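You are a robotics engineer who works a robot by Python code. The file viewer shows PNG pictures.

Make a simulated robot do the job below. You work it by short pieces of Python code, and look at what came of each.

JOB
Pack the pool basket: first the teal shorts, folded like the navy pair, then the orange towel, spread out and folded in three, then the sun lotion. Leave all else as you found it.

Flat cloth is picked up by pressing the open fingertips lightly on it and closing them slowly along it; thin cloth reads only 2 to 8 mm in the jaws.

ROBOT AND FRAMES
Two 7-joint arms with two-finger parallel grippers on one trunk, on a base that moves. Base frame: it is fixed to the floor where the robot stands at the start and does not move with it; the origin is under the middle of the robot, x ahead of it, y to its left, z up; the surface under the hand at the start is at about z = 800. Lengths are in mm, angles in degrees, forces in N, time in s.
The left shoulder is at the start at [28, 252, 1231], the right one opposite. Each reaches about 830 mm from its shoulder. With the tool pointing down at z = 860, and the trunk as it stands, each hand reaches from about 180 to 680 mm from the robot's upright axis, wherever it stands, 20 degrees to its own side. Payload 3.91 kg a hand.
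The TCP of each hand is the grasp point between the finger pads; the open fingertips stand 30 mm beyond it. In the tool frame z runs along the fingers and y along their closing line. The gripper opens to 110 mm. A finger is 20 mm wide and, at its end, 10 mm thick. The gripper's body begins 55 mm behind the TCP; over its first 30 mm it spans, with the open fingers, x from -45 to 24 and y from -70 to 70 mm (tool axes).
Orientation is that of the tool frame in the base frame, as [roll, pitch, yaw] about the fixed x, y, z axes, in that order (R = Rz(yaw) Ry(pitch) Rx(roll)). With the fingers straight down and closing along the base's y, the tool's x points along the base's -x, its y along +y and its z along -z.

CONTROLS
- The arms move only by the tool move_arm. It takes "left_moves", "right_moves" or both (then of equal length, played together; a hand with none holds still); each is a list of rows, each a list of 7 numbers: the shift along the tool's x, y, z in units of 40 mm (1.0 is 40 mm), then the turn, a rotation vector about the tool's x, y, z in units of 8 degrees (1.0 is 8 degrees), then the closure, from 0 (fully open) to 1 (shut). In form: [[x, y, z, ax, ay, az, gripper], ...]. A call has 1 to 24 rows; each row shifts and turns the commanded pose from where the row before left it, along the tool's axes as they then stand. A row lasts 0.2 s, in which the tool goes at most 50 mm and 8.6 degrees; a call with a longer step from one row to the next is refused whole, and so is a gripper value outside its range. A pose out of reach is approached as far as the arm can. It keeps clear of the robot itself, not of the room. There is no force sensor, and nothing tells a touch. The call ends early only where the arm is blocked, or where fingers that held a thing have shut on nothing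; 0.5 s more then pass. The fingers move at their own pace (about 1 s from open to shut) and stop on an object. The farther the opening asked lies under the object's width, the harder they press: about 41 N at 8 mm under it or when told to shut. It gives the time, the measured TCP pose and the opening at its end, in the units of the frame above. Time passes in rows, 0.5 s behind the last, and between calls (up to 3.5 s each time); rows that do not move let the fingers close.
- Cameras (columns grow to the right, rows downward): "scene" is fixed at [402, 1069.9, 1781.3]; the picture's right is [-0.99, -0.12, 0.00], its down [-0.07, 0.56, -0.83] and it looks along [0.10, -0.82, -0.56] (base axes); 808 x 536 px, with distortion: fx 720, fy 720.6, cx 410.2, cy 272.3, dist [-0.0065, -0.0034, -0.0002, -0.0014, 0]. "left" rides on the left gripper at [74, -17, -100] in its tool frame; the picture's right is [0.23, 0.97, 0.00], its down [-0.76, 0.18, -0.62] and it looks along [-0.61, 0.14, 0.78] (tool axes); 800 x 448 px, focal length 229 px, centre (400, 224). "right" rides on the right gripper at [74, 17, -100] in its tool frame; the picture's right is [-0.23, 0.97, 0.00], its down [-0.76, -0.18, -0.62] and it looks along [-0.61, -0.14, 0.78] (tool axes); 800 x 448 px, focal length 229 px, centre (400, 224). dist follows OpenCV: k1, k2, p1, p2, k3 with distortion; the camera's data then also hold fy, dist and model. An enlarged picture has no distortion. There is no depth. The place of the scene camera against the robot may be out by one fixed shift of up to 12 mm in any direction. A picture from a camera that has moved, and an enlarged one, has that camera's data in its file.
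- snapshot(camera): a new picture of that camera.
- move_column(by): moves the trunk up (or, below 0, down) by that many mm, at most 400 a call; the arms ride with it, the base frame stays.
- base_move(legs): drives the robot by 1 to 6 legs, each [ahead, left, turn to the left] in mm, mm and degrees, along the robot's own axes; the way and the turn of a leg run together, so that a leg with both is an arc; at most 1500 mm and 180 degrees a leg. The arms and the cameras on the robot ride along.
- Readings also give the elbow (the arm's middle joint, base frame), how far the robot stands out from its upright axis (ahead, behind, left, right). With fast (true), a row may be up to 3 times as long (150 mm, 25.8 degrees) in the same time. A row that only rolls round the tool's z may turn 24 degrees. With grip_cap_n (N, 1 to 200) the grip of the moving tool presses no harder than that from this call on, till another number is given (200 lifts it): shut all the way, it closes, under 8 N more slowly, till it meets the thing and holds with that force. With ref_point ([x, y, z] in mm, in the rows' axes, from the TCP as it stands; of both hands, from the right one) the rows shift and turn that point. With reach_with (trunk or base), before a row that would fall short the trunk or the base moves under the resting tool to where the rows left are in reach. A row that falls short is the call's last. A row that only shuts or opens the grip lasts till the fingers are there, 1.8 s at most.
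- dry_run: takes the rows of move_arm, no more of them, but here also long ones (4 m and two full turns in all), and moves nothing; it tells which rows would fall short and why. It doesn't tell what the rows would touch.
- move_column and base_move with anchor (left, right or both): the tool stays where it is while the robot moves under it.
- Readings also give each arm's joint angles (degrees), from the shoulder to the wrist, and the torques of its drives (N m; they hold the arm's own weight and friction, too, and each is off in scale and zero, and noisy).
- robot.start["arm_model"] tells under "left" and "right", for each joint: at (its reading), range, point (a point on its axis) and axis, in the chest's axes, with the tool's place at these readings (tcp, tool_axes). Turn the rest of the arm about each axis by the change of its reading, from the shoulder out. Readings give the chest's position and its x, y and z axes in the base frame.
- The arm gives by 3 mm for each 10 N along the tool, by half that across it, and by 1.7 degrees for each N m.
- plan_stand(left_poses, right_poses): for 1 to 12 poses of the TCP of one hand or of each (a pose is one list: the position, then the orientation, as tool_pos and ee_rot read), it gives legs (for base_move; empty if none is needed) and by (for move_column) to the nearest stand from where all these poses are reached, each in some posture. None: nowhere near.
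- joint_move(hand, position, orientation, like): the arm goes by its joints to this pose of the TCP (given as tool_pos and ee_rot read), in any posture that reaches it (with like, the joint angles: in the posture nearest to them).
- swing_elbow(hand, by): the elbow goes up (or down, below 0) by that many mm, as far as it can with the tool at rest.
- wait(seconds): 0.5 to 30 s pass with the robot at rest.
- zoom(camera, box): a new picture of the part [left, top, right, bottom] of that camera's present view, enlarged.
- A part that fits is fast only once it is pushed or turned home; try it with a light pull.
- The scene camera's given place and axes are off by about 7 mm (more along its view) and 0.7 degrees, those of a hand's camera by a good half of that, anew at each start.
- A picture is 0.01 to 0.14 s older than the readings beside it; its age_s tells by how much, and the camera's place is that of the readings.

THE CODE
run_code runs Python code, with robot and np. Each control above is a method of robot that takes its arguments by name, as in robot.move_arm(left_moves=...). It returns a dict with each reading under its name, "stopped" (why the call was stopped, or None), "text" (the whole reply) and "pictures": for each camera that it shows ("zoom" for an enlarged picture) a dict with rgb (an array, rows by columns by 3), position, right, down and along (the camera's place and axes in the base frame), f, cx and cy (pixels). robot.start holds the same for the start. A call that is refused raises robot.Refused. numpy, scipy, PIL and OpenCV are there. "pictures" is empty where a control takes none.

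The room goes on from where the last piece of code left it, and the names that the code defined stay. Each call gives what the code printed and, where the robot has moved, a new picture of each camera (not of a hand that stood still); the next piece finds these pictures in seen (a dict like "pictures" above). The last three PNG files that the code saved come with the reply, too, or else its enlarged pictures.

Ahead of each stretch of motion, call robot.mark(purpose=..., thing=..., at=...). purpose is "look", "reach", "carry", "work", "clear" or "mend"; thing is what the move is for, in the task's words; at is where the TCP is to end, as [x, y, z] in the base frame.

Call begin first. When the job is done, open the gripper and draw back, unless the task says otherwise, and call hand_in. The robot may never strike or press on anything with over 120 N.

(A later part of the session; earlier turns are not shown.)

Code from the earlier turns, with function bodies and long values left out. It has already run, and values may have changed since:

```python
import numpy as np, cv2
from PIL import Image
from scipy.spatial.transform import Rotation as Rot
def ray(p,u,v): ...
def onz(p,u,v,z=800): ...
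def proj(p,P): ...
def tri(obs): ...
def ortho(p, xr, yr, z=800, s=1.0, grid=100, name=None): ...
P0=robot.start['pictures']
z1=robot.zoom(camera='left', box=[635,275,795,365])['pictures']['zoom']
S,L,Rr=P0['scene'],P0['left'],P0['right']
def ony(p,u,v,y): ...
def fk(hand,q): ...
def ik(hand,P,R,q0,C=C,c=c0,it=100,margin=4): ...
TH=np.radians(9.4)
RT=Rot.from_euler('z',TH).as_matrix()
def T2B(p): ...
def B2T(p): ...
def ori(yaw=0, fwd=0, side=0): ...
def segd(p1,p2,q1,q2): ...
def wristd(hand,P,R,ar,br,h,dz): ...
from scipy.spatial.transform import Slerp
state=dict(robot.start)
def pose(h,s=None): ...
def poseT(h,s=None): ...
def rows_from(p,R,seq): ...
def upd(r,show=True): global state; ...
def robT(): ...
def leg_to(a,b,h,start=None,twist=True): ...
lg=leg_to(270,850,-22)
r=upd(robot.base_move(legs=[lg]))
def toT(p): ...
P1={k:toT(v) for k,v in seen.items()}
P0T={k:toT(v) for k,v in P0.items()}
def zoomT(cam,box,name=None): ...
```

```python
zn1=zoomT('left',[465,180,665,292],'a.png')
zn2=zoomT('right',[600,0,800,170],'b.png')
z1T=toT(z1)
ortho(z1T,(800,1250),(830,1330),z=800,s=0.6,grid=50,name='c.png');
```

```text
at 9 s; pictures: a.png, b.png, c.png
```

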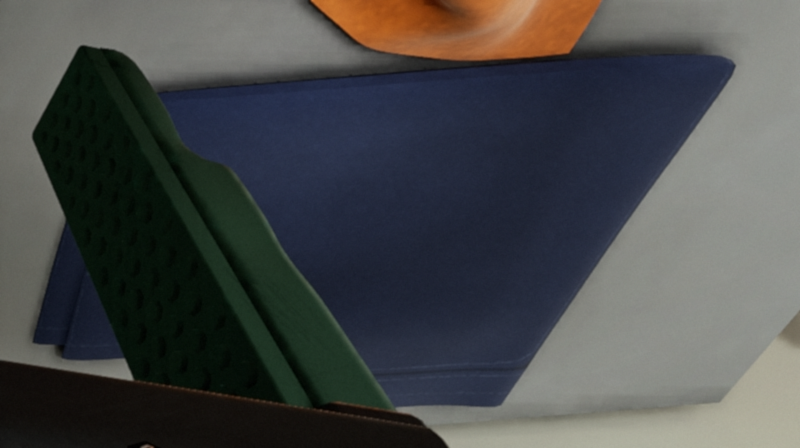

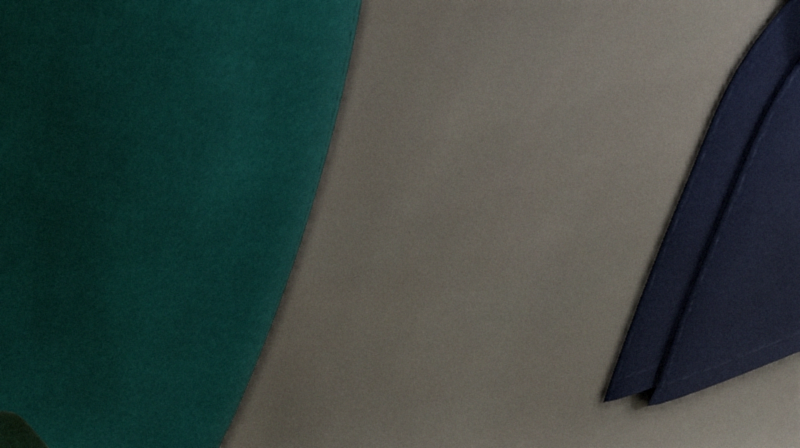

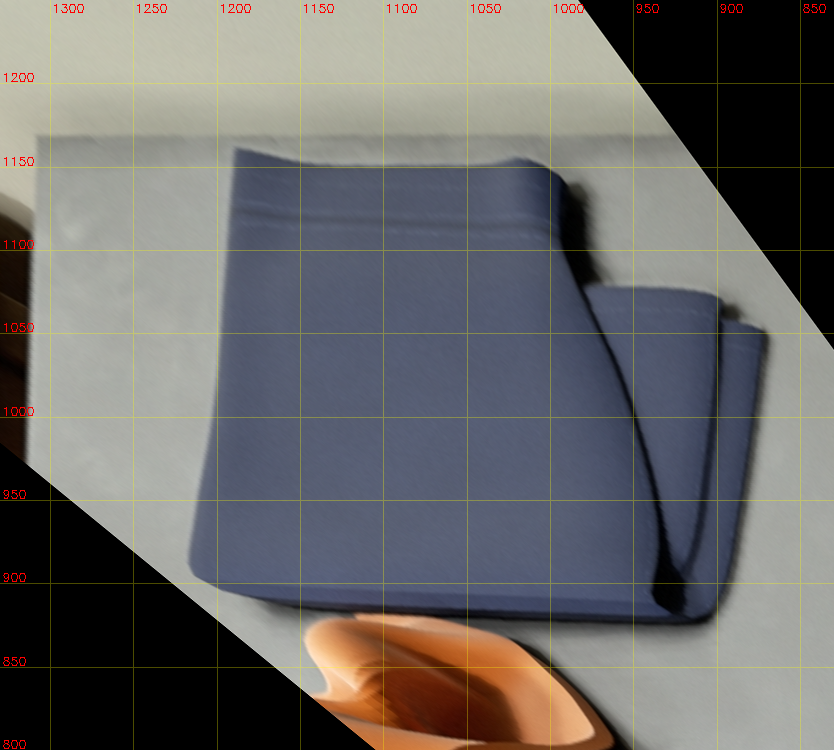

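```python
np.set_printoptions(precision=1,suppress=True)
print('waist L',tri([(z1T,353,358),(zn1,502,405)]))
print('fold L',tri([(z1T,768,168),(zn1,735,63)]))
print('hem A',tri([(z1T,49,272),(zn1,34,342),(zn2,605,401)]),tri([(zn1,34,342),(zn2,605,401)]))
print('hem B',tri([(z1T,63,287),(zn1,60,357),(zn2,650,405)]),tri([(zn1,60,357),(zn2,650,405)]))
print('table corner',tri([(z1T,494,367),(zn1,722,402)]))
for z in (797,803,809):
    print(z,'waistL',onz(zn1,502,405,z),'foldL',onz(zn1,735,63,z),'fold mid',onz(zn1,300,80,z),'hemA',onz(zn1,34,342,z),'hemB',onz(zn1,60,357,z))
zw=zoomT('right',[440,140,620,240],'a.png')
for nm,u,v in [('waist L',582,192),('band L',579,174),('band C',460,227),('hem R',105,122),('crotch',380,105)]:
    print(nm,onz(P1['right'],u,v,797))
```

```text
waist L (array([1174.7, 1212.2,  792.5]), [0.2856696882672707, 0.2856696882673376])
fold L (array([ 905.4, 1219.5,  796.8]), [2.0141937611812333, 2.0141937611812515])
hem A (array([1069.9,  899.4,  789.1]), [2.448425478953617, 1.2855727419111043, 3.6159141779366424]) (array([1060.8,  895.8,  796.4]), [0.9216576497227613, 0.9216576497223129])
hem B (array([1081.9,  915.7,  793.4]), [2.790838050999547, 1.5055103343613367, 4.146462054021447]) (array([1070.7,  910.9,  802.1]), [0.604740481315621, 0.6047404813160104])
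table corner (array([1208.7, 1374.3,  780.8]), [0.169823890123901, 0.16982389012358393])
797 waistL [1167.6 1207.   797. ] foldL [ 902.9 1219.   797. ] fold mid [ 884.2 1013.1  797. ] hemA [1061.4  895.9  797. ] hemB [1078.  913.  797.]
803 waistL [1158.7 1200.1  803. ] foldL [ 898.2 1212.   803. ] fold mid [ 879.8 1009.3  803. ] hemA [1054.2  894.   803. ] hemB [1070.6  910.8  803. ]
809 waistL [1149.8 1193.3  809. ] foldL [ 893.5 1205.   809. ] fold mid [ 875.4 1005.6  809. ] hemA [1047.   892.1  809. ] hemB [1063.1  908.6  809. ]
waist L [1014.8  707.9  797. ]
band L [976.2 709.  797. ]
band C [970.7 507.3 797. ]
hem R [525.9 180.3 797. ]
crotch [721.6 508.1 797. ]
at 9 s; pictures: a.png
```

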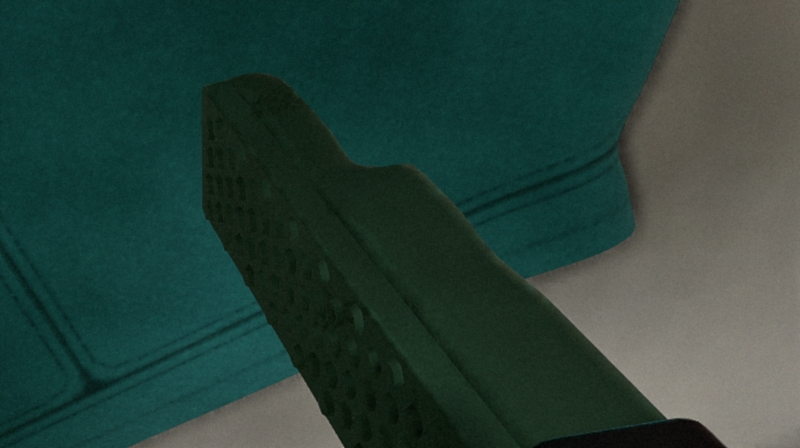

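```python
robot.mark(purpose='reach',thing='teal shorts',at=[float(v) for v in T2B([975,672,828])])
r=upd(robot.move_column(by=-80))
print(r['text'][-420:])
```

```text
t 10.8 stopped None
left T [679.9 764.5 998.1] z-axis [ 0.  0. -1.] y-axis [0.4 0.9 0. ] gap 110.0 q [111.3, 26.9, -69.9, 114.8, -88.6, 108.2, -93.1] tau [18.71, -1.3, 11.62, -1.93, 0.0, -0.01, -0.14]
right T [745.7 525.5 952.1] z-axis [-0. -0. -1.] y-axis [ 0.4  0.9 -0. ] gap 110.0 q [98.0, 16.8, -54.2, 82.7, 64.5, -115.3, 54.0] tau [20.42, -0.27, 7.98, 2.22, -0.04, 0.04, -0.03]
robot T [256. 834.] -20.8 trunk [-383.0, 131.0]
int angles: [98.0, 16.8, -54.2, 82.7, 64.5, -115.3, 54.0]
right_joint torques: [20.42, -0.27, 7.98, 2.22, -0.04, 0.04, -0.03]
right_elbow: [422.9, 468.9, 1024.0]
trunk travel left (down, up): [-383.0, 131.0]
robot x, y, heading: [116.4, 864.6, -11.4]
stands out: [620.0, 300.0, 450.0, 400.0]
chest position: [164.8, 853.1, 1129.2]
chest axes: [[0.8634, -0.1757, -0.473], [0.1994, 0.9799, 0.0], [0.4635, -0.0943, 0.8811]]
at 11 s; pictures: scene, right, left
```

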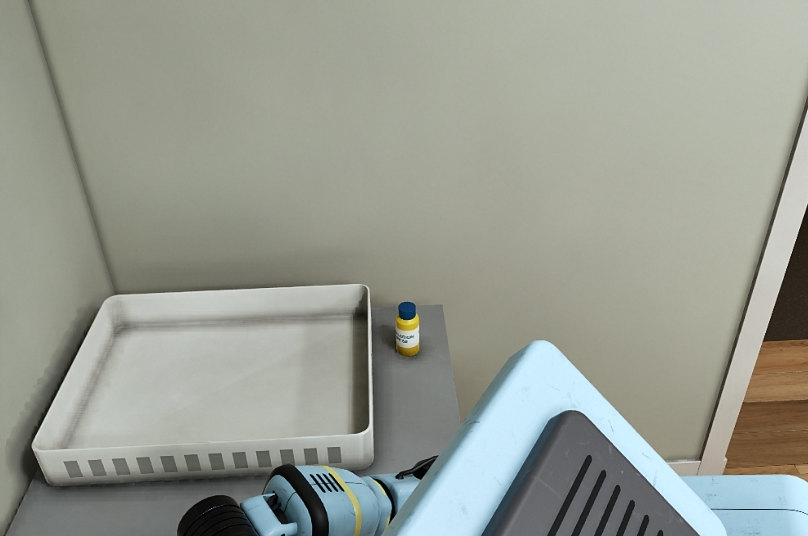

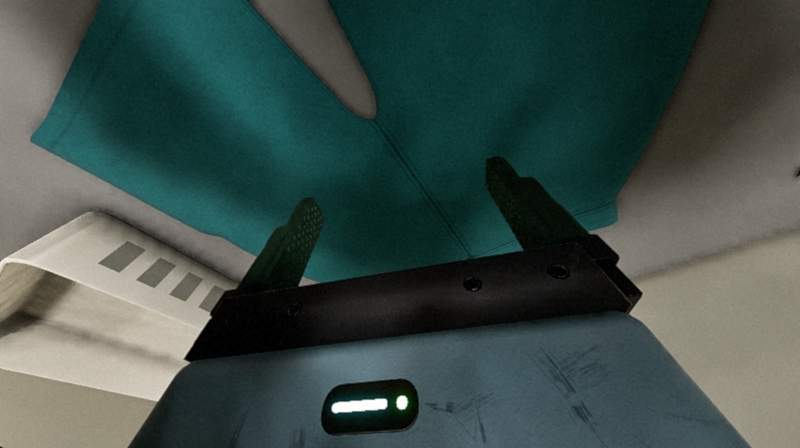

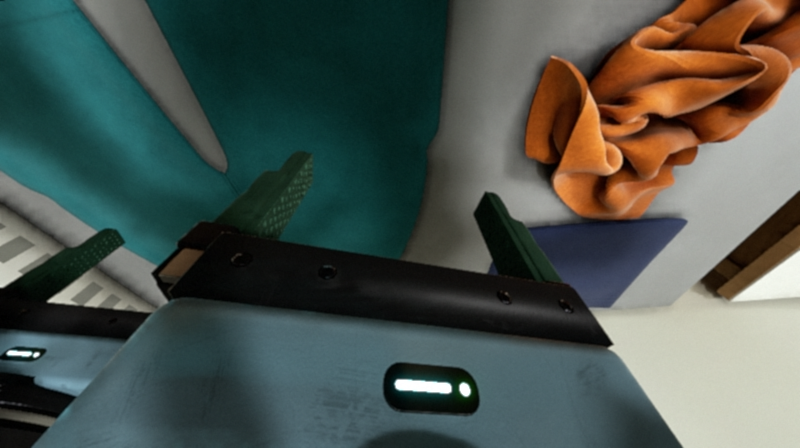

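```python
np.set_printoptions(precision=2,suppress=True)
from scipy.interpolate import PchipInterpolator, CubicSpline
def G(mm): return float(np.clip(1-mm/110,0,1))
cmd={}
def curg(h): return cmd[h][2] if h in cmd else G(state[h+'_finger_gap'])
def path(h,wps,n,ts=None,ease=True,start=None):
    """wps: list of (pos,R,g) in table frame; smooth path from the present pose, n rows"""
    p,R=start[:2] if start else poseT(h); g0=start[2] if start else curg(h)
    Ps=np.array([p]+[w[0] for w in wps],float); Rs=[R]+[w[1] for w in wps]; gs=[g0]+[w[2] for w in wps]
    if ts is None:
        d=[max(np.linalg.norm(Ps[i+1]-Ps[i]),4*np.degrees(Rot.from_matrix(Rs[i].T@Rs[i+1]).magnitude()),1) for i in range(len(wps))]
        ts=np.cumsum(d)/np.sum(d)
    ts=np.r_[0,ts]
    u=np.arange(1,n+1)/n
    if ease: u=0.55*u+0.45*(0.5-0.5*np.cos(np.pi*u))
    u=np.clip(u,0,1)
    Pi=PchipInterpolator(ts,Ps)(u); Ri=Slerp(ts,Rot.from_matrix(Rs))(u).as_matrix(); gi=np.interp(u,ts,gs)
    return [(Pi[i],Ri[i],float(gi[i])) for i in range(n)]
def mkrows(h,seq,start=None):
    p,R=start[:2] if start else poseT(h); return rows_from(p,R,seq)
def check(rows):
    a=np.array(rows); return round(np.linalg.norm(a[:,:3],axis=1).max()*40,1), round(np.linalg.norm(a[:,3:6],axis=1).max()*8,1)
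def dry(Ls=None,Rs=None):
    kw={}
    if Ls: kw['left_moves']=mkrows('left',Ls)
    if Rs: kw['right_moves']=mkrows('right',Rs)
    print({k:check(v) for k,v in kw.items()}, robot.dry_run(**kw)['text'])
def go(Ls=None,Rs=None,show=True,**k):
    kw={}
    if Ls: kw['left_moves']=mkrows('left',Ls)
    if Rs: kw['right_moves']=mkrows('right',Rs)
    r=upd(robot.move_arm(**kw,**k),show)
    for h,s in (('left',Ls),('right',Rs)):
        if s:
            cmd[h]=s[-1]; p,R=poseT(h)
            print(h,'err',(p-s[-1][0]).round(1),round(np.degrees(Rot.from_matrix(R.T@s[-1][1]).magnitude()),1))
    return r
def mark(purpose,thing,at): robot.mark(purpose=purpose,thing=thing,at=[float(round(v,1)) for v in T2B(at)])
def tip2tcp(tip,R):
    """TCP for which the lowest line of the fingertips is at tip"""
    s=-np.sign(R[2,0]) if abs(R[2,0])>0.05 else 0
    return np.array(tip,float)-30*R[:,2]-s*8*R[:,0]
def emul(P,R,stand):
    """pose that, from the present stand, is placed like (P,R) from 'stand'"""
    a0,b0,h0=robT(); M=Rot.from_euler('z',h0-stand[2],degrees=True).as_matrix()
    return M@(np.array(P,float)-[stand[0],stand[1],0])+[a0,b0,0], M@R
ZT=797
RLg=ori(0,28); RRg=ori(0,0)
Lh=tip2tcp([982,671,ZT+40],RLg); Rh=tip2tcp([572,791,ZT+40],RRg)
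print(Lh,Rh)
Ls=path('left',[(Lh,RLg,G(50))],14)
Rs=path('right',[([620,600,915],ori(-10),G(80)),(Rh,RRg,G(50))],14,ts=[0.5,1])
dry(Ls,Rs)
Ls2=Ls+[(Lh-[0,0,42],RLg,1),(Lh+[0,-60,60],RLg,1)]; Rs2=Rs+[(Rh-[0,0,42],RRg,1),(Rh+[0,-100,130],RRg,1)]
dry(Ls2,Rs2)
for stand in [(256,300,0),(256,330,-5),(266,350,0)]:
    Rl=ori(0,28,25); Rr=ori(0,0,30)
    dry(Ls2+[(*emul([975,330,835],Rl,stand),1)],Rs2+[(*emul([572,200,835],Rr,stand),1)])
```

```text
[974.98 671.   867.24] [572. 791. 867.]
{'left_moves': (np.float64(30.0), np.float64(3.1)), 'right_moves': (np.float64(33.0), np.float64(1.9))} every row is in reach
{'left_moves': (np.float64(118.3), np.float64(3.1)), 'right_moves': (np.float64(199.0), np.float64(1.9))} left hand would fall short: row 16 (row 16: the arm is stretched; short by 6.0 mm and 0.0 degrees; the last pose is in reach with the trunk moved by -50.0 mm; with reach_with the robot looks for a place from which the rows are in reach)
{'left_moves': (np.float64(118.3), np.float64(32.4)), 'right_moves': (np.float64(199.0), np.float64(36.4))} left hand would fall short: row 16, 17 (row 16: the arm is stretched; short by 6.0 mm and 0.0 degrees; the last pose is in reach with the trunk moved by -50.0 mm; with reach_with the robot looks for a place from which the rows are in reach)
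{'left_moves': (np.float64(118.3), np.float64(29.5)), 'right_moves': (np.float64(199.0), np.float64(33.8))} left hand would fall short: row 16 (row 16: the arm is stretched; short by 6.0 mm and 0.0 degrees; another posture of the arm reaches the last pose; with reach_with the robot looks for a place from which the rows are in reach)
{'left_moves': (np.float64(121.5), np.float64(32.4)), 'right_moves': (np.float64(210.7), np.float64(36.4))} left hand would fall short: row 16, 17 (row 16: the arm is stretched; short by 6.0 mm and 0.0 degrees; no clear posture reaches the last pose from here; it does with the base 0.0 mm ahead and -100.0 to the left and the trunk moved by -150.0; it does with the tool turned by [-21.0, -11.0, -18.0] degrees about the base axes; with reach_with the robot looks for a place from which the rows are in reach)
at 11 s; pictures: scene
```

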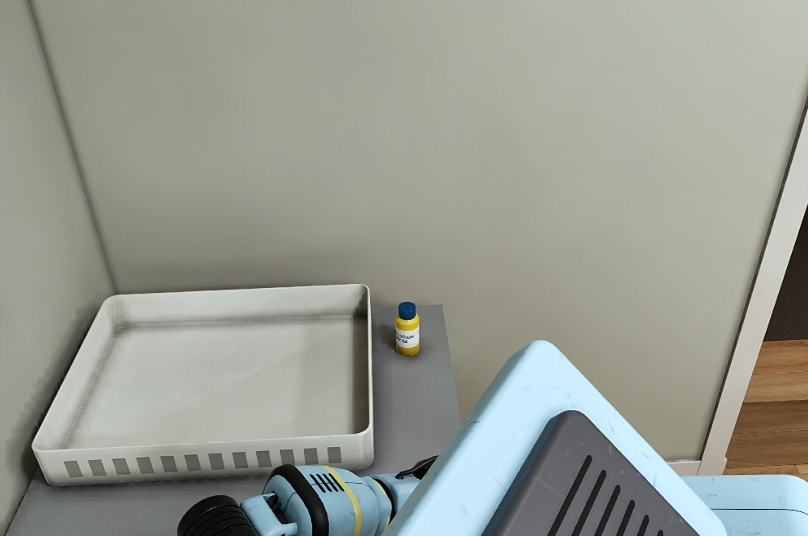

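```python
RLg=ori(-10,30); RRg=ori(0,0)
Lh=tip2tcp([984,672,ZT+35],RLg); Rh=tip2tcp([570,791,ZT+35],RRg)
Ls=path('left',[(Lh,RLg,G(50))],13)
Rs=path('right',[([620,600,915],ori(-10),G(80)),(Rh,RRg,G(50))],13,ts=[0.5,1])
Rl=ori(-12,38)
dry(Ls+[(Lh-[0,0,38],RLg,1),(Lh-[4,25,38],RLg,1),(tip2tcp([965,600,880],Rl),Rl,1)],Rs+[(Rh-[0,0,38],RRg,1),(Rh-[0,25,38],RRg,1),([555,680,985],RRg,1)])
mark('reach','teal shorts',Lh)
r=go(Ls,Rs)
```

```text
{'left_moves': (np.float64(98.1), np.float64(8.2)), 'right_moves': (np.float64(183.1), np.float64(2.1))} every row is in reach
t 13.9 stopped None
left T [976.1 672.6 860.8] z-axis [ 0.49 -0.09 -0.87] y-axis [ 0.18  0.98 -0.  ] gap 50.1 q [108.5, 9.9, -89.0, 53.2, -123.3, 67.3, -118.9] tau [25.28, -0.83, 9.98, -0.77, -0.26, -0.2, -0.05]
right T [570.1 791.3 861.8] z-axis [-0.01  0.   -1.  ] y-axis [0. 1. 0.] gap 50.1 q [99.0, 0.3, -87.2, 111.2, 73.2, -99.1, 88.3] tau [14.06, -2.44, 7.54, 2.21, -0.18, 0.04, 0.0]
robot T [256. 834.] -20.8 trunk [-383.0, 131.0]
left err [ 0.  -0.8 -1.2] 0.2
right err [ 0.1  0.3 -0.2] 0.5
at 14 s; pictures: scene, right, left
```

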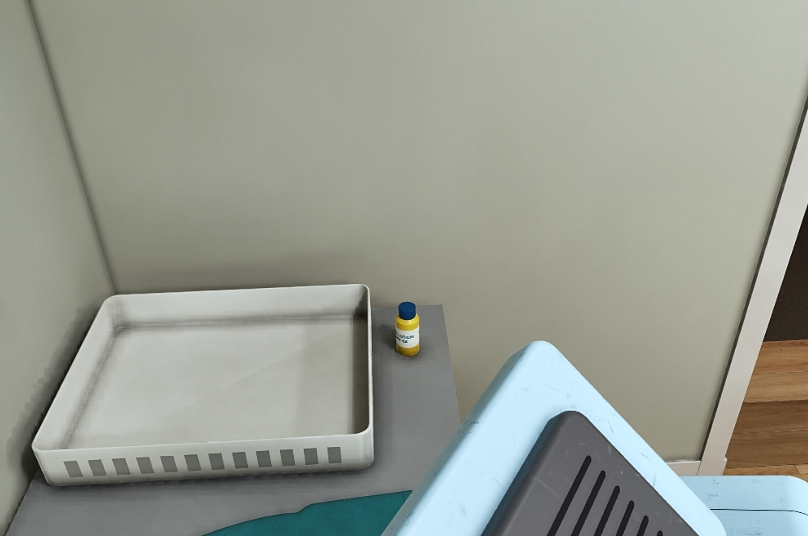

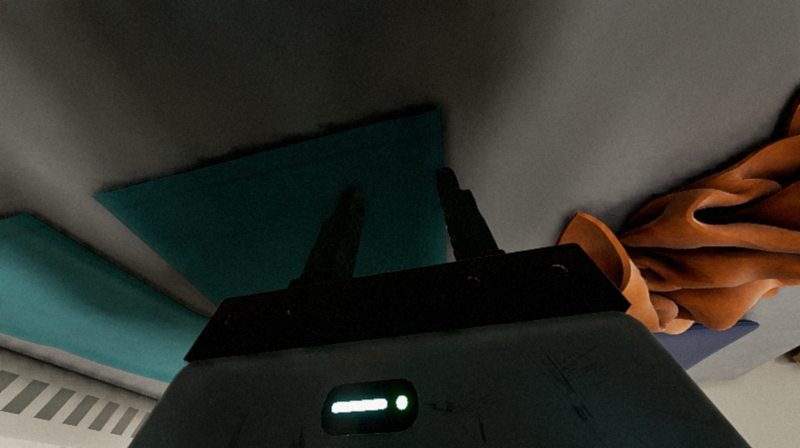

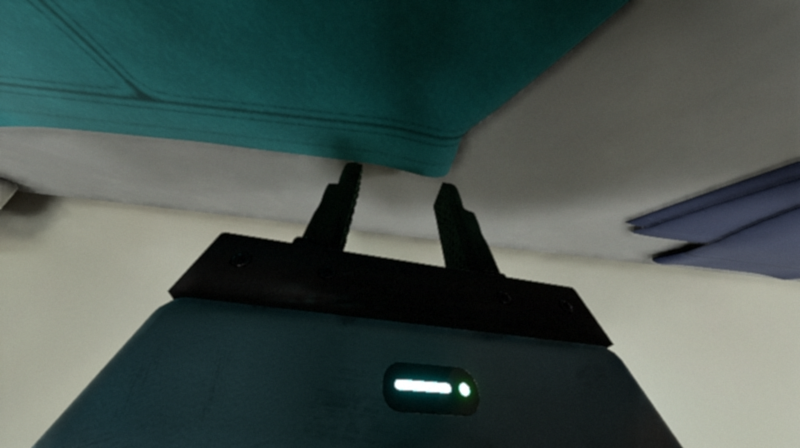

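```python
P2={k:toT(v) for k,v in seen.items()}
def bright(im,g=0.55): return (255*(im/255.)**g).astype(np.uint8)
za=zoomT('left',[100,50,500,274]); Image.fromarray(bright(za['rgb'],0.8)).save('a.png')
zb=zoomT('right',[290,80,510,203]); Image.fromarray(bright(zb['rgb'])).save('b.png')
print('band L',tri([(P2['left'],464,134),(zw,620,143)]))
print('band C',tri([(P2['left'],141,97),(zw,95,385)]))
for z in (794,797,800):
    print(z,'L: band L',onz(P2['left'],464,134,z),'waist L',onz(P2['left'],446,177,z),'band C',onz(P2['left'],141,97,z))
    print(z,'R: hem L',onz(P2['right'],442,109,z),'edge',onz(P2['right'],444,165,z),'inner',onz(P2['right'],92,196,z),'inner R',onz(P2['right'],25,212,z))
# fingertips as a check of the hand cameras
for h in ('left','right'):
    p,R=poseT(h)
    print(h,[proj(P2[h],p+R@np.array([sx*10,sy*25,30]))[:2].round(1) for sy in (-1,1) for sx in (-1,1)])
```

```text
band L (array([953.98, 701.19, 818.69]), [0.26739174000441435, 0.2673917400044491])
band C (array([962.4 , 512.  , 807.72]), [0.8944556140685626, 0.8944556140686868])
794 L: band L [979.15 708.08 794.  ] waist L [1029.81  706.75  794.  ] band C [977.23 489.12 794.  ]
794 R: hem L [537.2  828.54 794.  ] edge [577.22 825.35 794.  ] inner [536.58 530.93 794.  ] inner R [535.89 455.6  794.  ]
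797 L: band L [976.13 707.27 797.  ] waist L [1025.49  705.97  797.  ] band C [974.26 493.93 797.  ]
797 R: hem L [536.48 828.18 797.  ] edge [575.79 825.06 797.  ] inner [535.88 535.88 797.  ] inner R [535.2 461.9 797. ]
800 L: band L [973.12 706.45 800.  ] waist L [1021.17  705.18  800.  ] band C [971.29 498.75 800.  ]
800 R: hem L [535.77 827.83 800.  ] edge [574.37 824.76 800.  ] inner [535.18 540.83 800.  ] inner R [534.52 468.19 800.  ]
left [array([358.7, 195. ]), array([362.7, 167.3]), array([431.3, 209.4]), array([441.1, 184.2])]
right [array([367.3, 209.6]), array([357.5, 184.5]), array([439.6, 195.5]), array([435.6, 168. ])]
at 14 s; pictures: a.png, b.png
```

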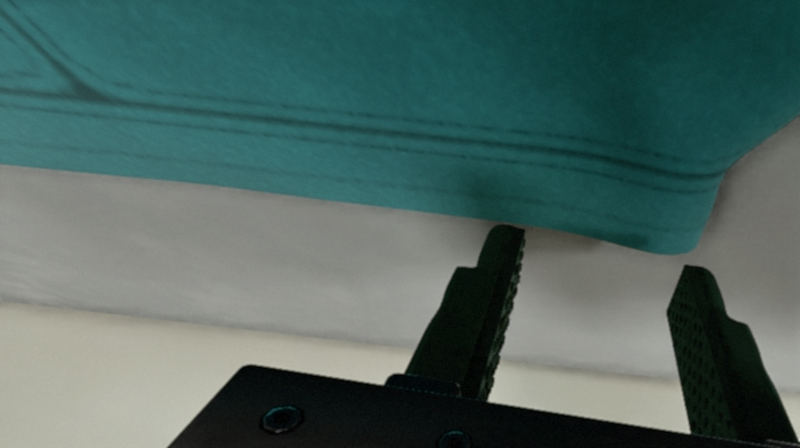

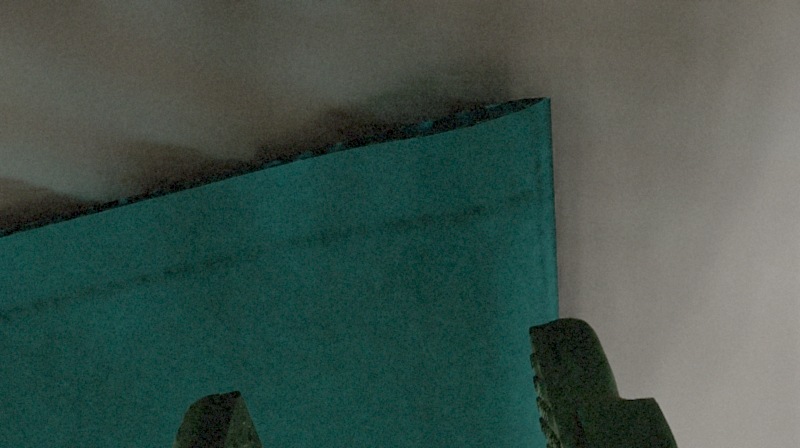

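```python
Lg=tip2tcp([986,669,797],RLg); Rg=tip2tcp([568,788,797],RRg)
tau0={h:np.array(state[h+'_joint torques']) for h in ('left','right')}
mark('reach','teal shorts',Lg)
r=go(path('left',[(Lg,RLg,G(50))],4),path('right',[(Rg,RRg,G(50))],4))
def chestT():
    return RT.T@np.array(state['chest axes']).T, RT.T@np.array(state['chest position'])
def force(h,tau0):
    Cc,cc=chestT(); p,R,pts,axs=fk(h,state[h+'_joint angles'])
    J=np.cross(axs,p-pts)/1000
    F=np.linalg.lstsq(J,np.array(state[h+'_joint torques'])-tau0,rcond=None)[0]
    return Cc@F
for h in ('left','right'): print(h,'force by arm',force(h,tau0[h]))
```

```text
t 14.9 stopped None
left T [977.5 670.7 833.9] z-axis [ 0.5  -0.09 -0.86] y-axis [ 0.18  0.98 -0.  ] gap 50.1 q [106.1, 8.0, -89.9, 49.1, -124.5, 63.8, -119.2] tau [16.79, -1.67, 5.51, -0.56, 0.57, 0.16, -0.07]
right T [568.3 788.2 831.3] z-axis [ 0.01  0.   -1.  ] y-axis [0. 1. 0.] gap 50.1 q [97.3, 1.4, -91.1, 110.6, 69.6, -95.7, 87.5] tau [12.01, -3.0, 4.45, 1.04, 0.35, 0.31, -0.06]
robot T [256.1 834.1] -20.8 trunk [-383.0, 131.0]
left err [-0.6  0.3  6.9] 0.4
right err [0.3 0.2 4.3] 0.3
left force by arm [ -0.03  -1.63 -13.69]
right force by arm [-0.04  2.79 -9.6 ]
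at 15 s; pictures: scene, right, left
```

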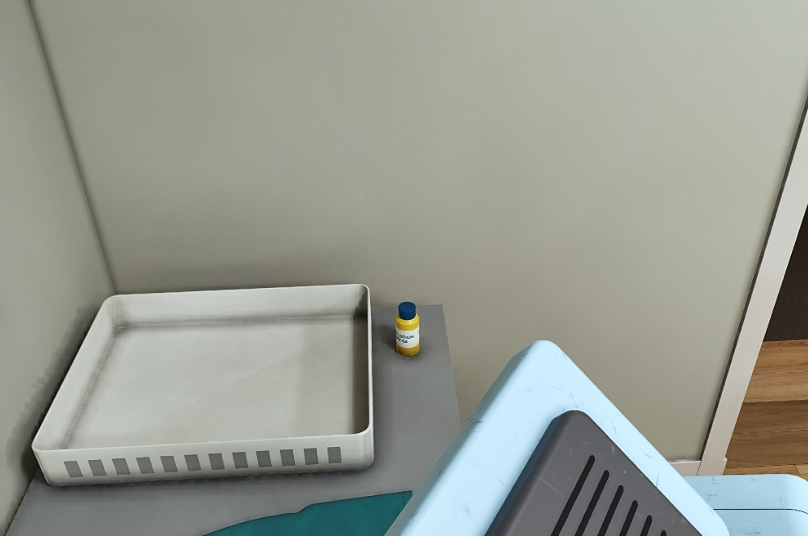

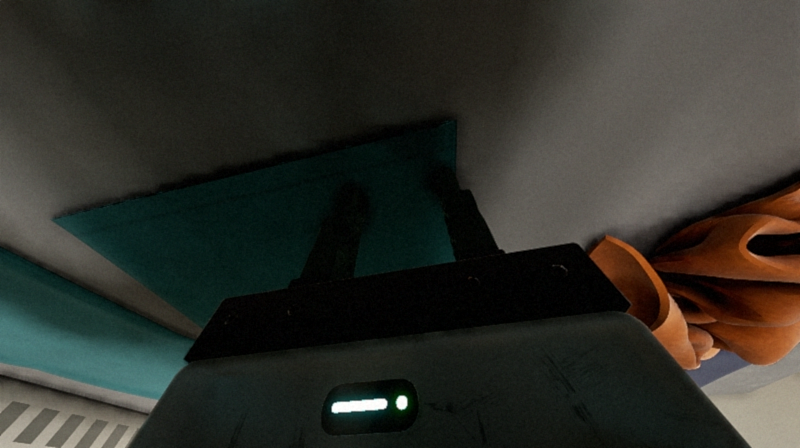

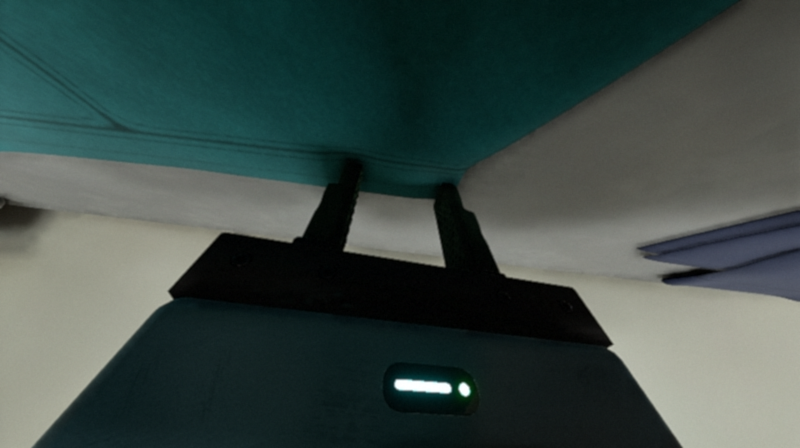

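```python
trk={'left':(Lg+[0,0.8,1.2],RLg),'right':(Rg+[0,0,0.2],RRg)}
def startp(h):
    if h in trk and np.linalg.norm(trk[h][0]-poseT(h)[0])<15: return trk[h]
    return poseT(h)
_path=path
def path(h,wps,n,ts=None,ease=True,start=None):
    return _path(h,wps,n,ts,ease,start or (*startp(h),curg(h)))
def mkrows(h,seq,start=None):
    p,R=start[:2] if start else startp(h); return rows_from(p,R,seq)
def go(Ls=None,Rs=None,show=True,**k):
    kw={}
    if Ls: kw['left_moves']=mkrows('left',Ls)
    if Rs: kw['right_moves']=mkrows('right',Rs)
    r=upd(robot.move_arm(**kw,**k),show)
    for h,s in (('left',Ls),('right',Rs)):
        if s:
            cmd[h]=s[-1]; p,R=poseT(h)
            if r['stopped']: trk.pop(h,None)
            else: trk[h]=(np.array(s[-1][0],float),s[-1][1])
            print(h,'err',(p-s[-1][0]).round(1),round(np.degrees(Rot.from_matrix(R.T@s[-1][1]).magnitude()),1))
    if 'short' in r['text'] or r['stopped']: print(r['text'][-400:])
    return r
def pinch(P,R,op,shift,n=7,dz=0):
    """close from opening op, shifting the TCP by 'shift' along the closing axis"""
    return [(np.array(P,float)+R[:,1]*shift*k/n+[0,0,dz*min(1,k/2)],R,G(op*(1-k/n))) for k in range(1,n+1)]
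Ls=pinch(trk['left'][0],RLg,50,-22,dz=2); Rs=pinch(trk['right'][0],RRg,50,-22,dz=0.5)
Ls+=Ls[-1:]; Rs+=Rs[-1:]
mark('reach','teal shorts',Ls[-1][0])
r=go(Ls,Rs)
```

```text
t 16.6 stopped None
left T [974.4 650.3 834.5] z-axis [ 0.5  -0.09 -0.86] y-axis [ 0.17  0.99 -0.  ] gap 8.7 q [106.3, 3.5, -89.8, 43.4, -124.1, 63.6, -120.1] tau [18.42, -2.78, 5.97, -0.98, 0.48, -0.44, -0.09]
right T [568.1 767.7 831.4] z-axis [ 0.01  0.01 -1.  ] y-axis [-0.    1.    0.01] gap 7.8 q [97.5, 5.2, -90.7, 113.4, 69.6, -95.3, 86.3] tau [12.64, -0.62, 4.78, 2.25, 0.17, -0.46, -0.17]
robot T [256.1 834.1] -20.8 trunk [-383.0, 131.0]
left err [0.2 0.8 4.3] 0.5
right err [0.1 1.7 3.7] 0.6
at 17 s; pictures: scene, right, left
```

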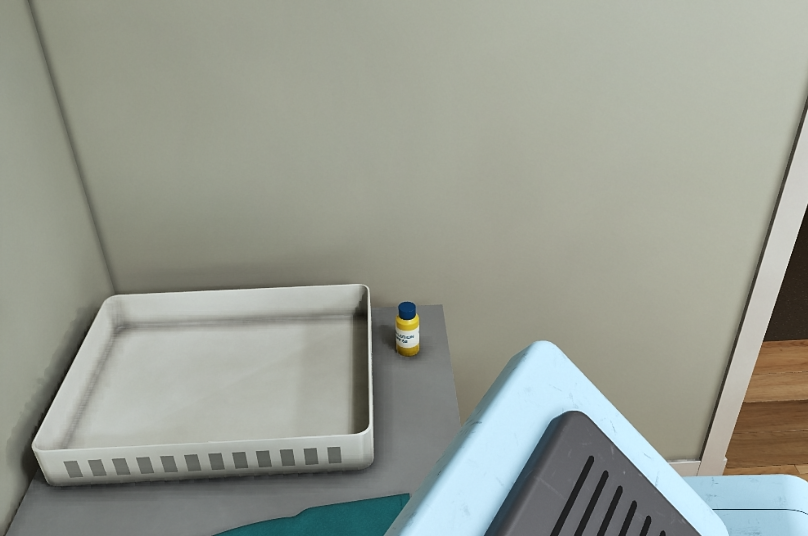

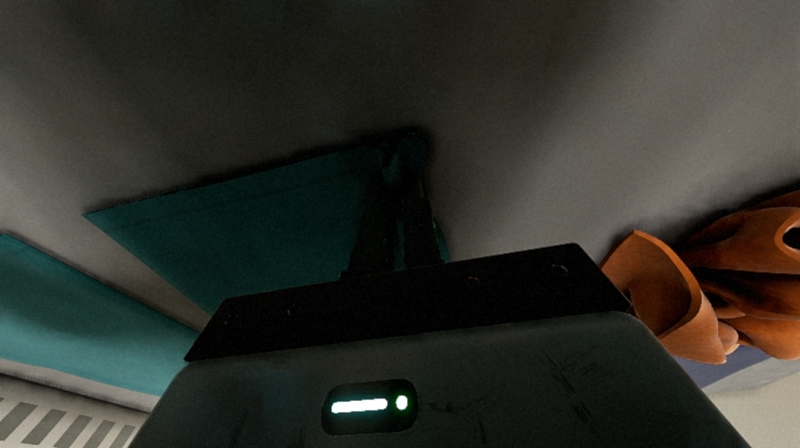

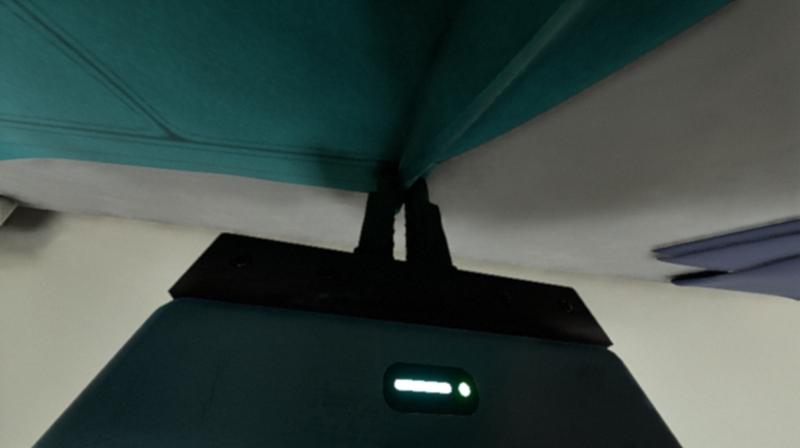

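```python
P3={k:toT(v) for k,v in seen.items()}
za=zoomT('left',[300,90,520,213]); Image.fromarray(bright(za['rgb'],0.7)).save('a.png')
zb=zoomT('right',[290,110,510,233]); Image.fromarray(bright(zb['rgb'],0.45)).save('b.png')
print('band C',onz(P3['left'],174,137,804),'before',onz(P2['left'],141,97,804))
print('inner L',onz(P3['right'],82,213,801),'inner R',onz(P3['right'],7,233,801))
print('hem R',onz(P3['scene'],409,493.5,801),'before',onz(P2['scene'],412,490.5,801))
def ride(P,R,stand):
    a0,b0,h0=robT(); M=Rot.from_euler('z',stand[2]-h0,degrees=True).as_matrix()
    return M@(np.array(P,float)-[a0,b0,0])+[stand[0],stand[1],0], M@R
Rl1=ori(-14,36); Rr1=ori(-8,0)
L1=tip2tcp([972,612,885],Rl1); R1=np.array([556,690,975.])
for stand in [(258,430,-5),(262,410,-3),(266,440,-6),(262,460,-7)]:
    print(stand,'ride',ride(L1,Rl1,stand)[0],ride(R1,Rr1,stand)[0])
    for Rl in (ori(0,34,0),ori(0,34,12),ori(0,34,22)):
        Rr=ori(0,0,25)
        dry([(L1,Rl1,1),(*emul(tip2tcp([986,378,808],Rl),Rl,stand),1)],[(R1,Rr1,1),(*emul(tip2tcp([568,258,808],Rr),Rr,stand),1)])
```

```text
band C [968.29 516.25 804.  ] before [967.33 505.16 804.  ]
inner L [535.58 550.14 801.  ] inner R [537.11 477.57 801.  ]
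hem R [536.03 208.4  801.  ] before [530.73 202.5  801.  ]
(258, 430, -5) ride [996.2  410.9  913.97] [585.83 373.03 975.  ]
{'left_moves': (np.float64(91.7), np.float64(7.2)), 'right_moves': (np.float64(190.2), np.float64(26.2))} every row is in reach
{'left_moves': (np.float64(91.7), np.float64(12.3)), 'right_moves': (np.float64(190.2), np.float64(26.2))} every row is in reach
{'left_moves': (np.float64(92.4), np.float64(22.1)), 'right_moves': (np.float64(190.2), np.float64(26.2))} left hand would fall short: row 2 (row 2: the arm would meet the robot's body; short by 19.0 mm and 4.0 degrees; the last pose is in reach with the trunk moved by -100.0 mm; with reach_with the robot looks for a place from which the rows are in reach)
(262, 410, -3) ride [1000.41  416.67  913.97] [591.62 364.51 975.  ]
{'left_moves': (np.float64(91.7), np.float64(7.2)), 'right_moves': (np.float64(185.2), np.float64(26.8))} every row is in reach
{'left_moves': (np.float64(92.6), np.float64(12.7)), 'right_moves': (np.float64(185.2), np.float64(26.8))} every row is in reach
{'left_moves': (np.float64(96.3), np.float64(22.3)), 'right_moves': (np.float64(185.2), np.float64(26.8))} left hand would fall short: row 2 (row 2: the arm would meet the robot's body; short by 14.0 mm and 3.0 degrees; the last pose is in reach with the trunk moved by -50.0 mm; with reach_with the robot looks for a place from which the rows are in reach)
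(266, 440, -6) ride [1003.75  408.02  913.97] [592.79 377.32 975.  ]
{'left_moves': (np.float64(91.7), np.float64(7.2)), 'right_moves': (np.float64(193.9), np.float64(25.9))} every row is in reach
{'left_moves': (np.float64(91.7), np.float64(12.2)), 'right_moves': (np.float64(193.9), np.float64(25.9))} every row is in reach
{'left_moves': (np.float64(93.1), np.float64(22.1)), 'right_moves': (np.float64(193.9), np.float64(25.9))} left hand would fall short: row 2 (row 2: the arm would meet the robot's body; short by 15.0 mm and 3.0 degrees; the last pose is in reach with the trunk moved by -50.0 mm; with reach_with the robot looks for a place from which the rows are in reach)
(262, 460, -7) ride [999.08 415.15 913.97] [587.64 391.63 975.  ]
{'left_moves': (np.float64(91.7), np.float64(7.2)), 'right_moves': (np.float64(203.3), np.float64(25.7))} every row is in reach
{'left_moves': (np.float64(91.7), np.float64(12.2)), 'right_moves': (np.float64(203.3), np.float64(25.7))} every row is in reach
{'left_moves': (np.float64(95.2), np.float64(22.1)), 'right_moves': (np.float64(203.3), np.float64(25.7))} left hand would fall short: row 2 (row 2: the arm would meet the robot's body; short by 26.0 mm and 6.0 degrees; the last pose is in reach with the trunk moved by -100.0 mm; with reach_with the robot looks for a place from which the rows are in reach)
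at 18 s; pictures: scene, a.png, b.png
```

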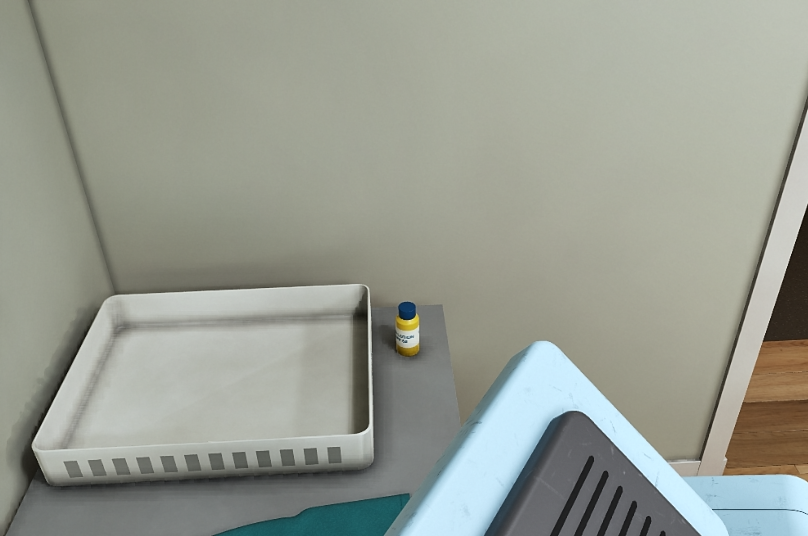

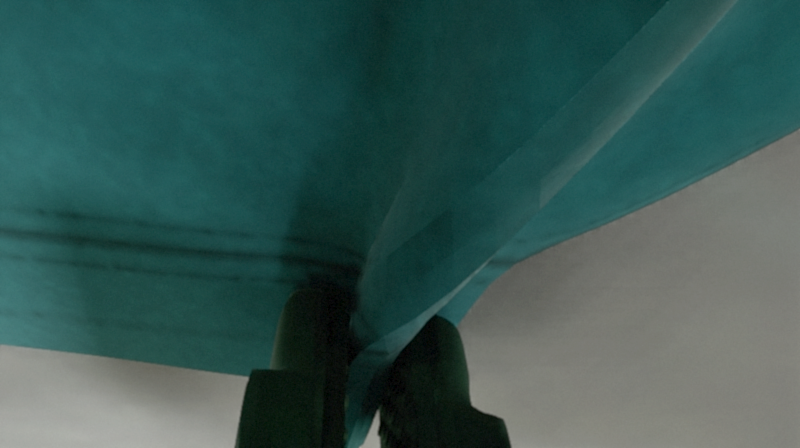

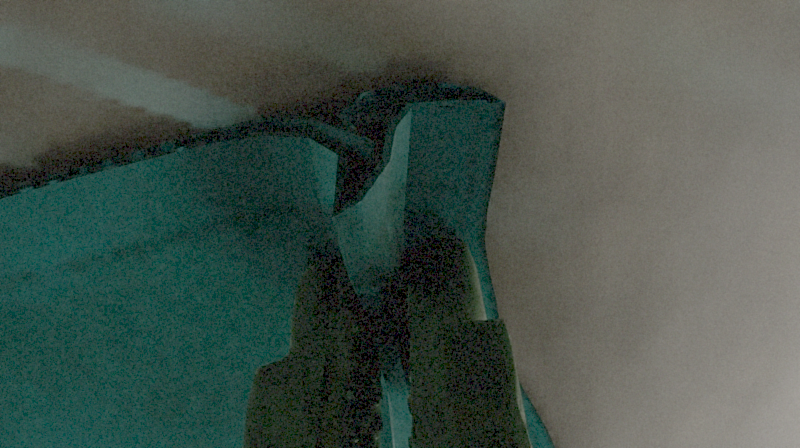

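```python
L1=tip2tcp([972,614,885],Rl1); R1=np.array([556,690,975.])
Ls=path('left',[(L1,Rl1,1)],8)
Rs=path('right',[([566,745,900],ori(-4),1),(R1,Rr1,1)],8,ts=[0.45,1])
mark('work','teal shorts',R1)
r=go(Ls,Rs)
```

```text
t 20.1 stopped None
left T [961.5 616.1 912.2] z-axis [ 0.57 -0.14 -0.81] y-axis [ 0.24  0.97 -0.  ] gap 7.6 q [112.9, 4.1, -89.7, 52.5, -125.8, 67.7, -117.3] tau [26.18, -1.51, 10.04, -1.56, -0.33, -0.4, -0.13]
right T [556.4 689.9 975.1] z-axis [ 0.  0. -1.] y-axis [0.14 0.99 0.  ] gap 3.4 q [115.9, 17.5, -78.8, 124.9, 93.8, -99.8, 94.4] tau [15.23, -0.22, 7.71, -0.7, 0.26, 0.0, -0.01]
robot T [256. 834.] -20.8 trunk [-383.0, 131.0]
left err [ 0.4 -0.6 -1.8] 0.1
right err [ 0.4 -0.1  0.1] 0.3
at 20 s; pictures: scene, right, left
```

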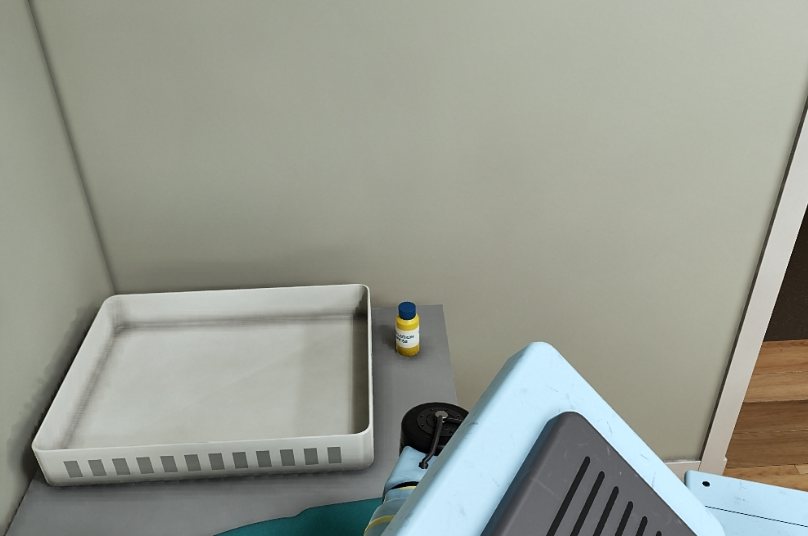

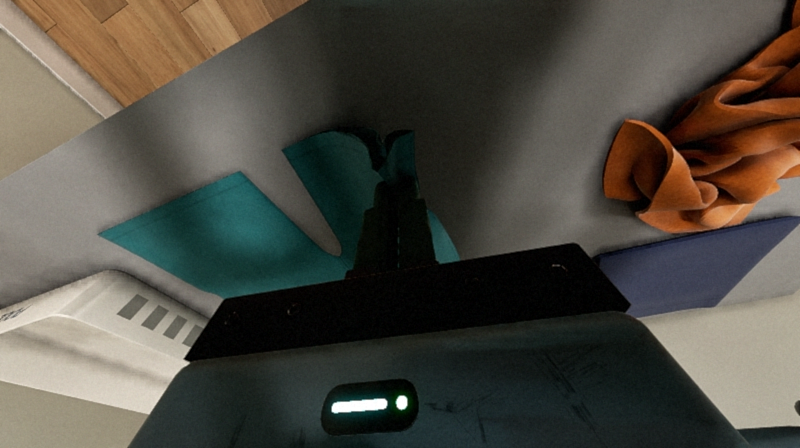

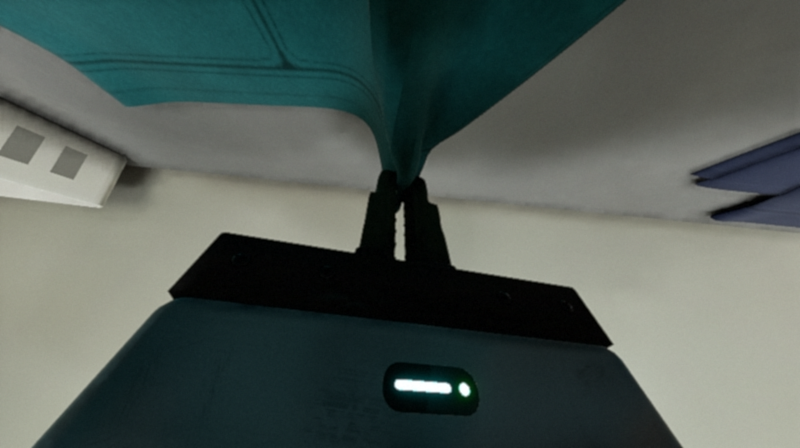

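```python
P4={k:toT(v) for k,v in seen.items()}
zb=zoomT('right',[270,100,510,235]); Image.fromarray(bright(zb['rgb'],0.45)).save('b.png')
for h in ('left','right'): print(h,'elbow',B2T(state[h+'_elbow']))
print('hem R',onz(P4['right'],98,236,801),'inner R',onz(P4['right'],241,171,801),'inner L',onz(P4['right'],283,150,801),'crotch',onz(P4['right'],338,257,801))
print('waist R',onz(P4['left'],127,106,804),'band C',onz(P4['left'],287,66,804))
print(robot.wait.__doc__ if hasattr(robot.wait,'__doc__') else '')
```

```text
left elbow [ 717.97  919.18 1086.9 ]
right elbow [ 508.49  389.18 1110.  ]
hem R [542.3  181.99 801.  ] inner R [536.03 479.29 801.  ] inner L [532.67 547.85 801.  ] crotch [721.37 513.4  801.  ]
waist R [1022.08  309.54  804.  ] band C [966.61 518.11 804.  ]
None
at 21 s; pictures: b.png
```

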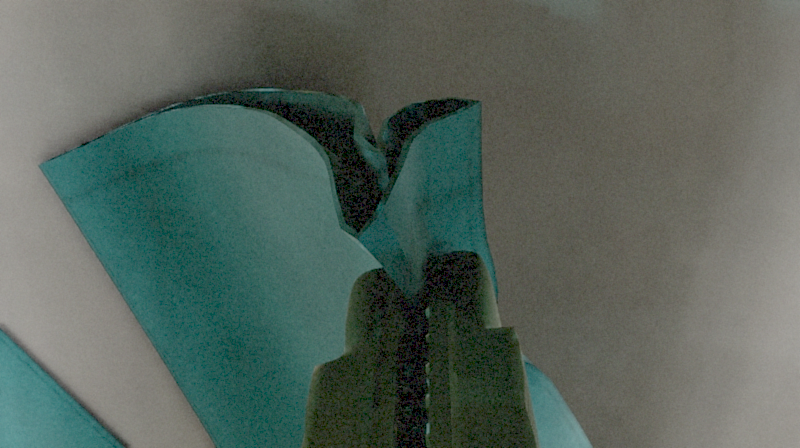

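```python
stand=(258,432,-4.5)
print([ride(*poseT(h),stand)[0] for h in ('left','right')])
mark('work','teal shorts',ride(*poseT('right'),stand)[0])
trk.clear()
r=upd(robot.base_move(legs=[leg_to(*stand)]))
```

```text
[array([996.28, 420.91, 912.2 ]), array([586.77, 378.01, 975.1 ])]
t 24.7 stopped None
left T [995.  425.  912.4] z-axis [ 0.58  0.02 -0.81] y-axis [-0.04  1.   -0.  ] gap 5.0 q [112.9, 4.3, -89.6, 52.7, -125.7, 67.7, -117.4] tau [26.05, -1.01, 10.16, -1.35, -0.4, -0.48, -0.08]
right T [585.6 379.9 975.1] z-axis [ 0.  0. -1.] y-axis [-0.15  0.99  0.  ] gap 3.4 q [115.8, 17.4, -78.8, 125.0, 93.8, -99.8, 94.6] tau [15.72, -1.05, 8.6, -0.44, 0.17, 0.04, 0.0]
robot T [255.4 433.8] -4.3 trunk [-383.0, 132.0]
at 25 s; pictures: scene, right, left
```

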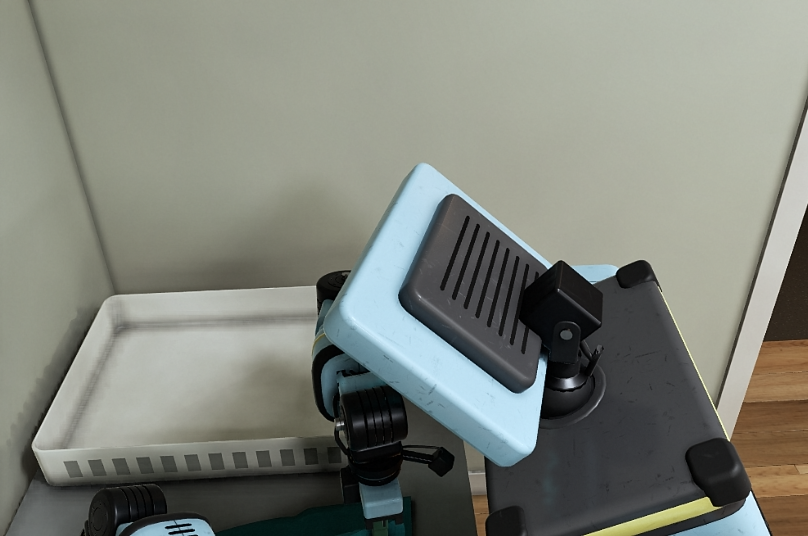

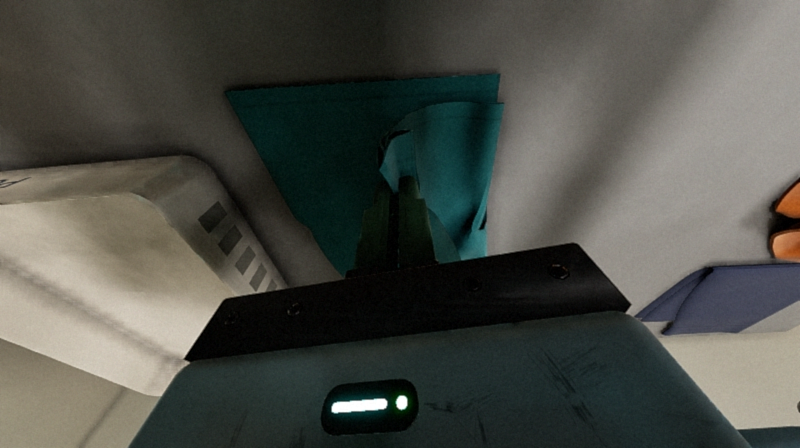

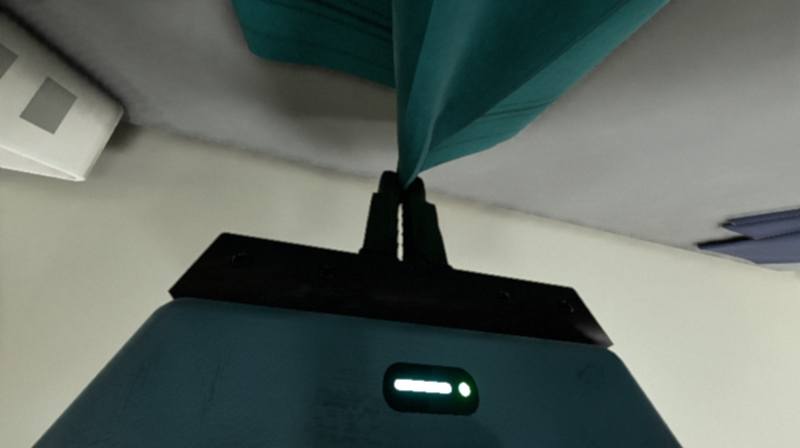

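```python
P5={k:toT(v) for k,v in seen.items()}
zb=zoomT('right',[210,50,570,252]); Image.fromarray(bright(zb['rgb'],0.55)).save('b.png')
print('hem R',onz(P5['right'],225,91,801),'inner R',onz(P5['right'],499,74,801),'inner L',onz(P5['right'],504,104,805))
print('waist R',onz(P5['left'],251,54,804))
ortho(P5['right'],(450,1100),(50,700),z=802,s=1,grid=50,name='a.png');
```

```text
hem R [537.4  201.59 801.  ] inner R [544.35 483.73 801.  ] inner L [571.55 492.77 805.  ]
waist R [1026.53  307.86  804.  ]
at 25 s; pictures: b.png, a.png
```

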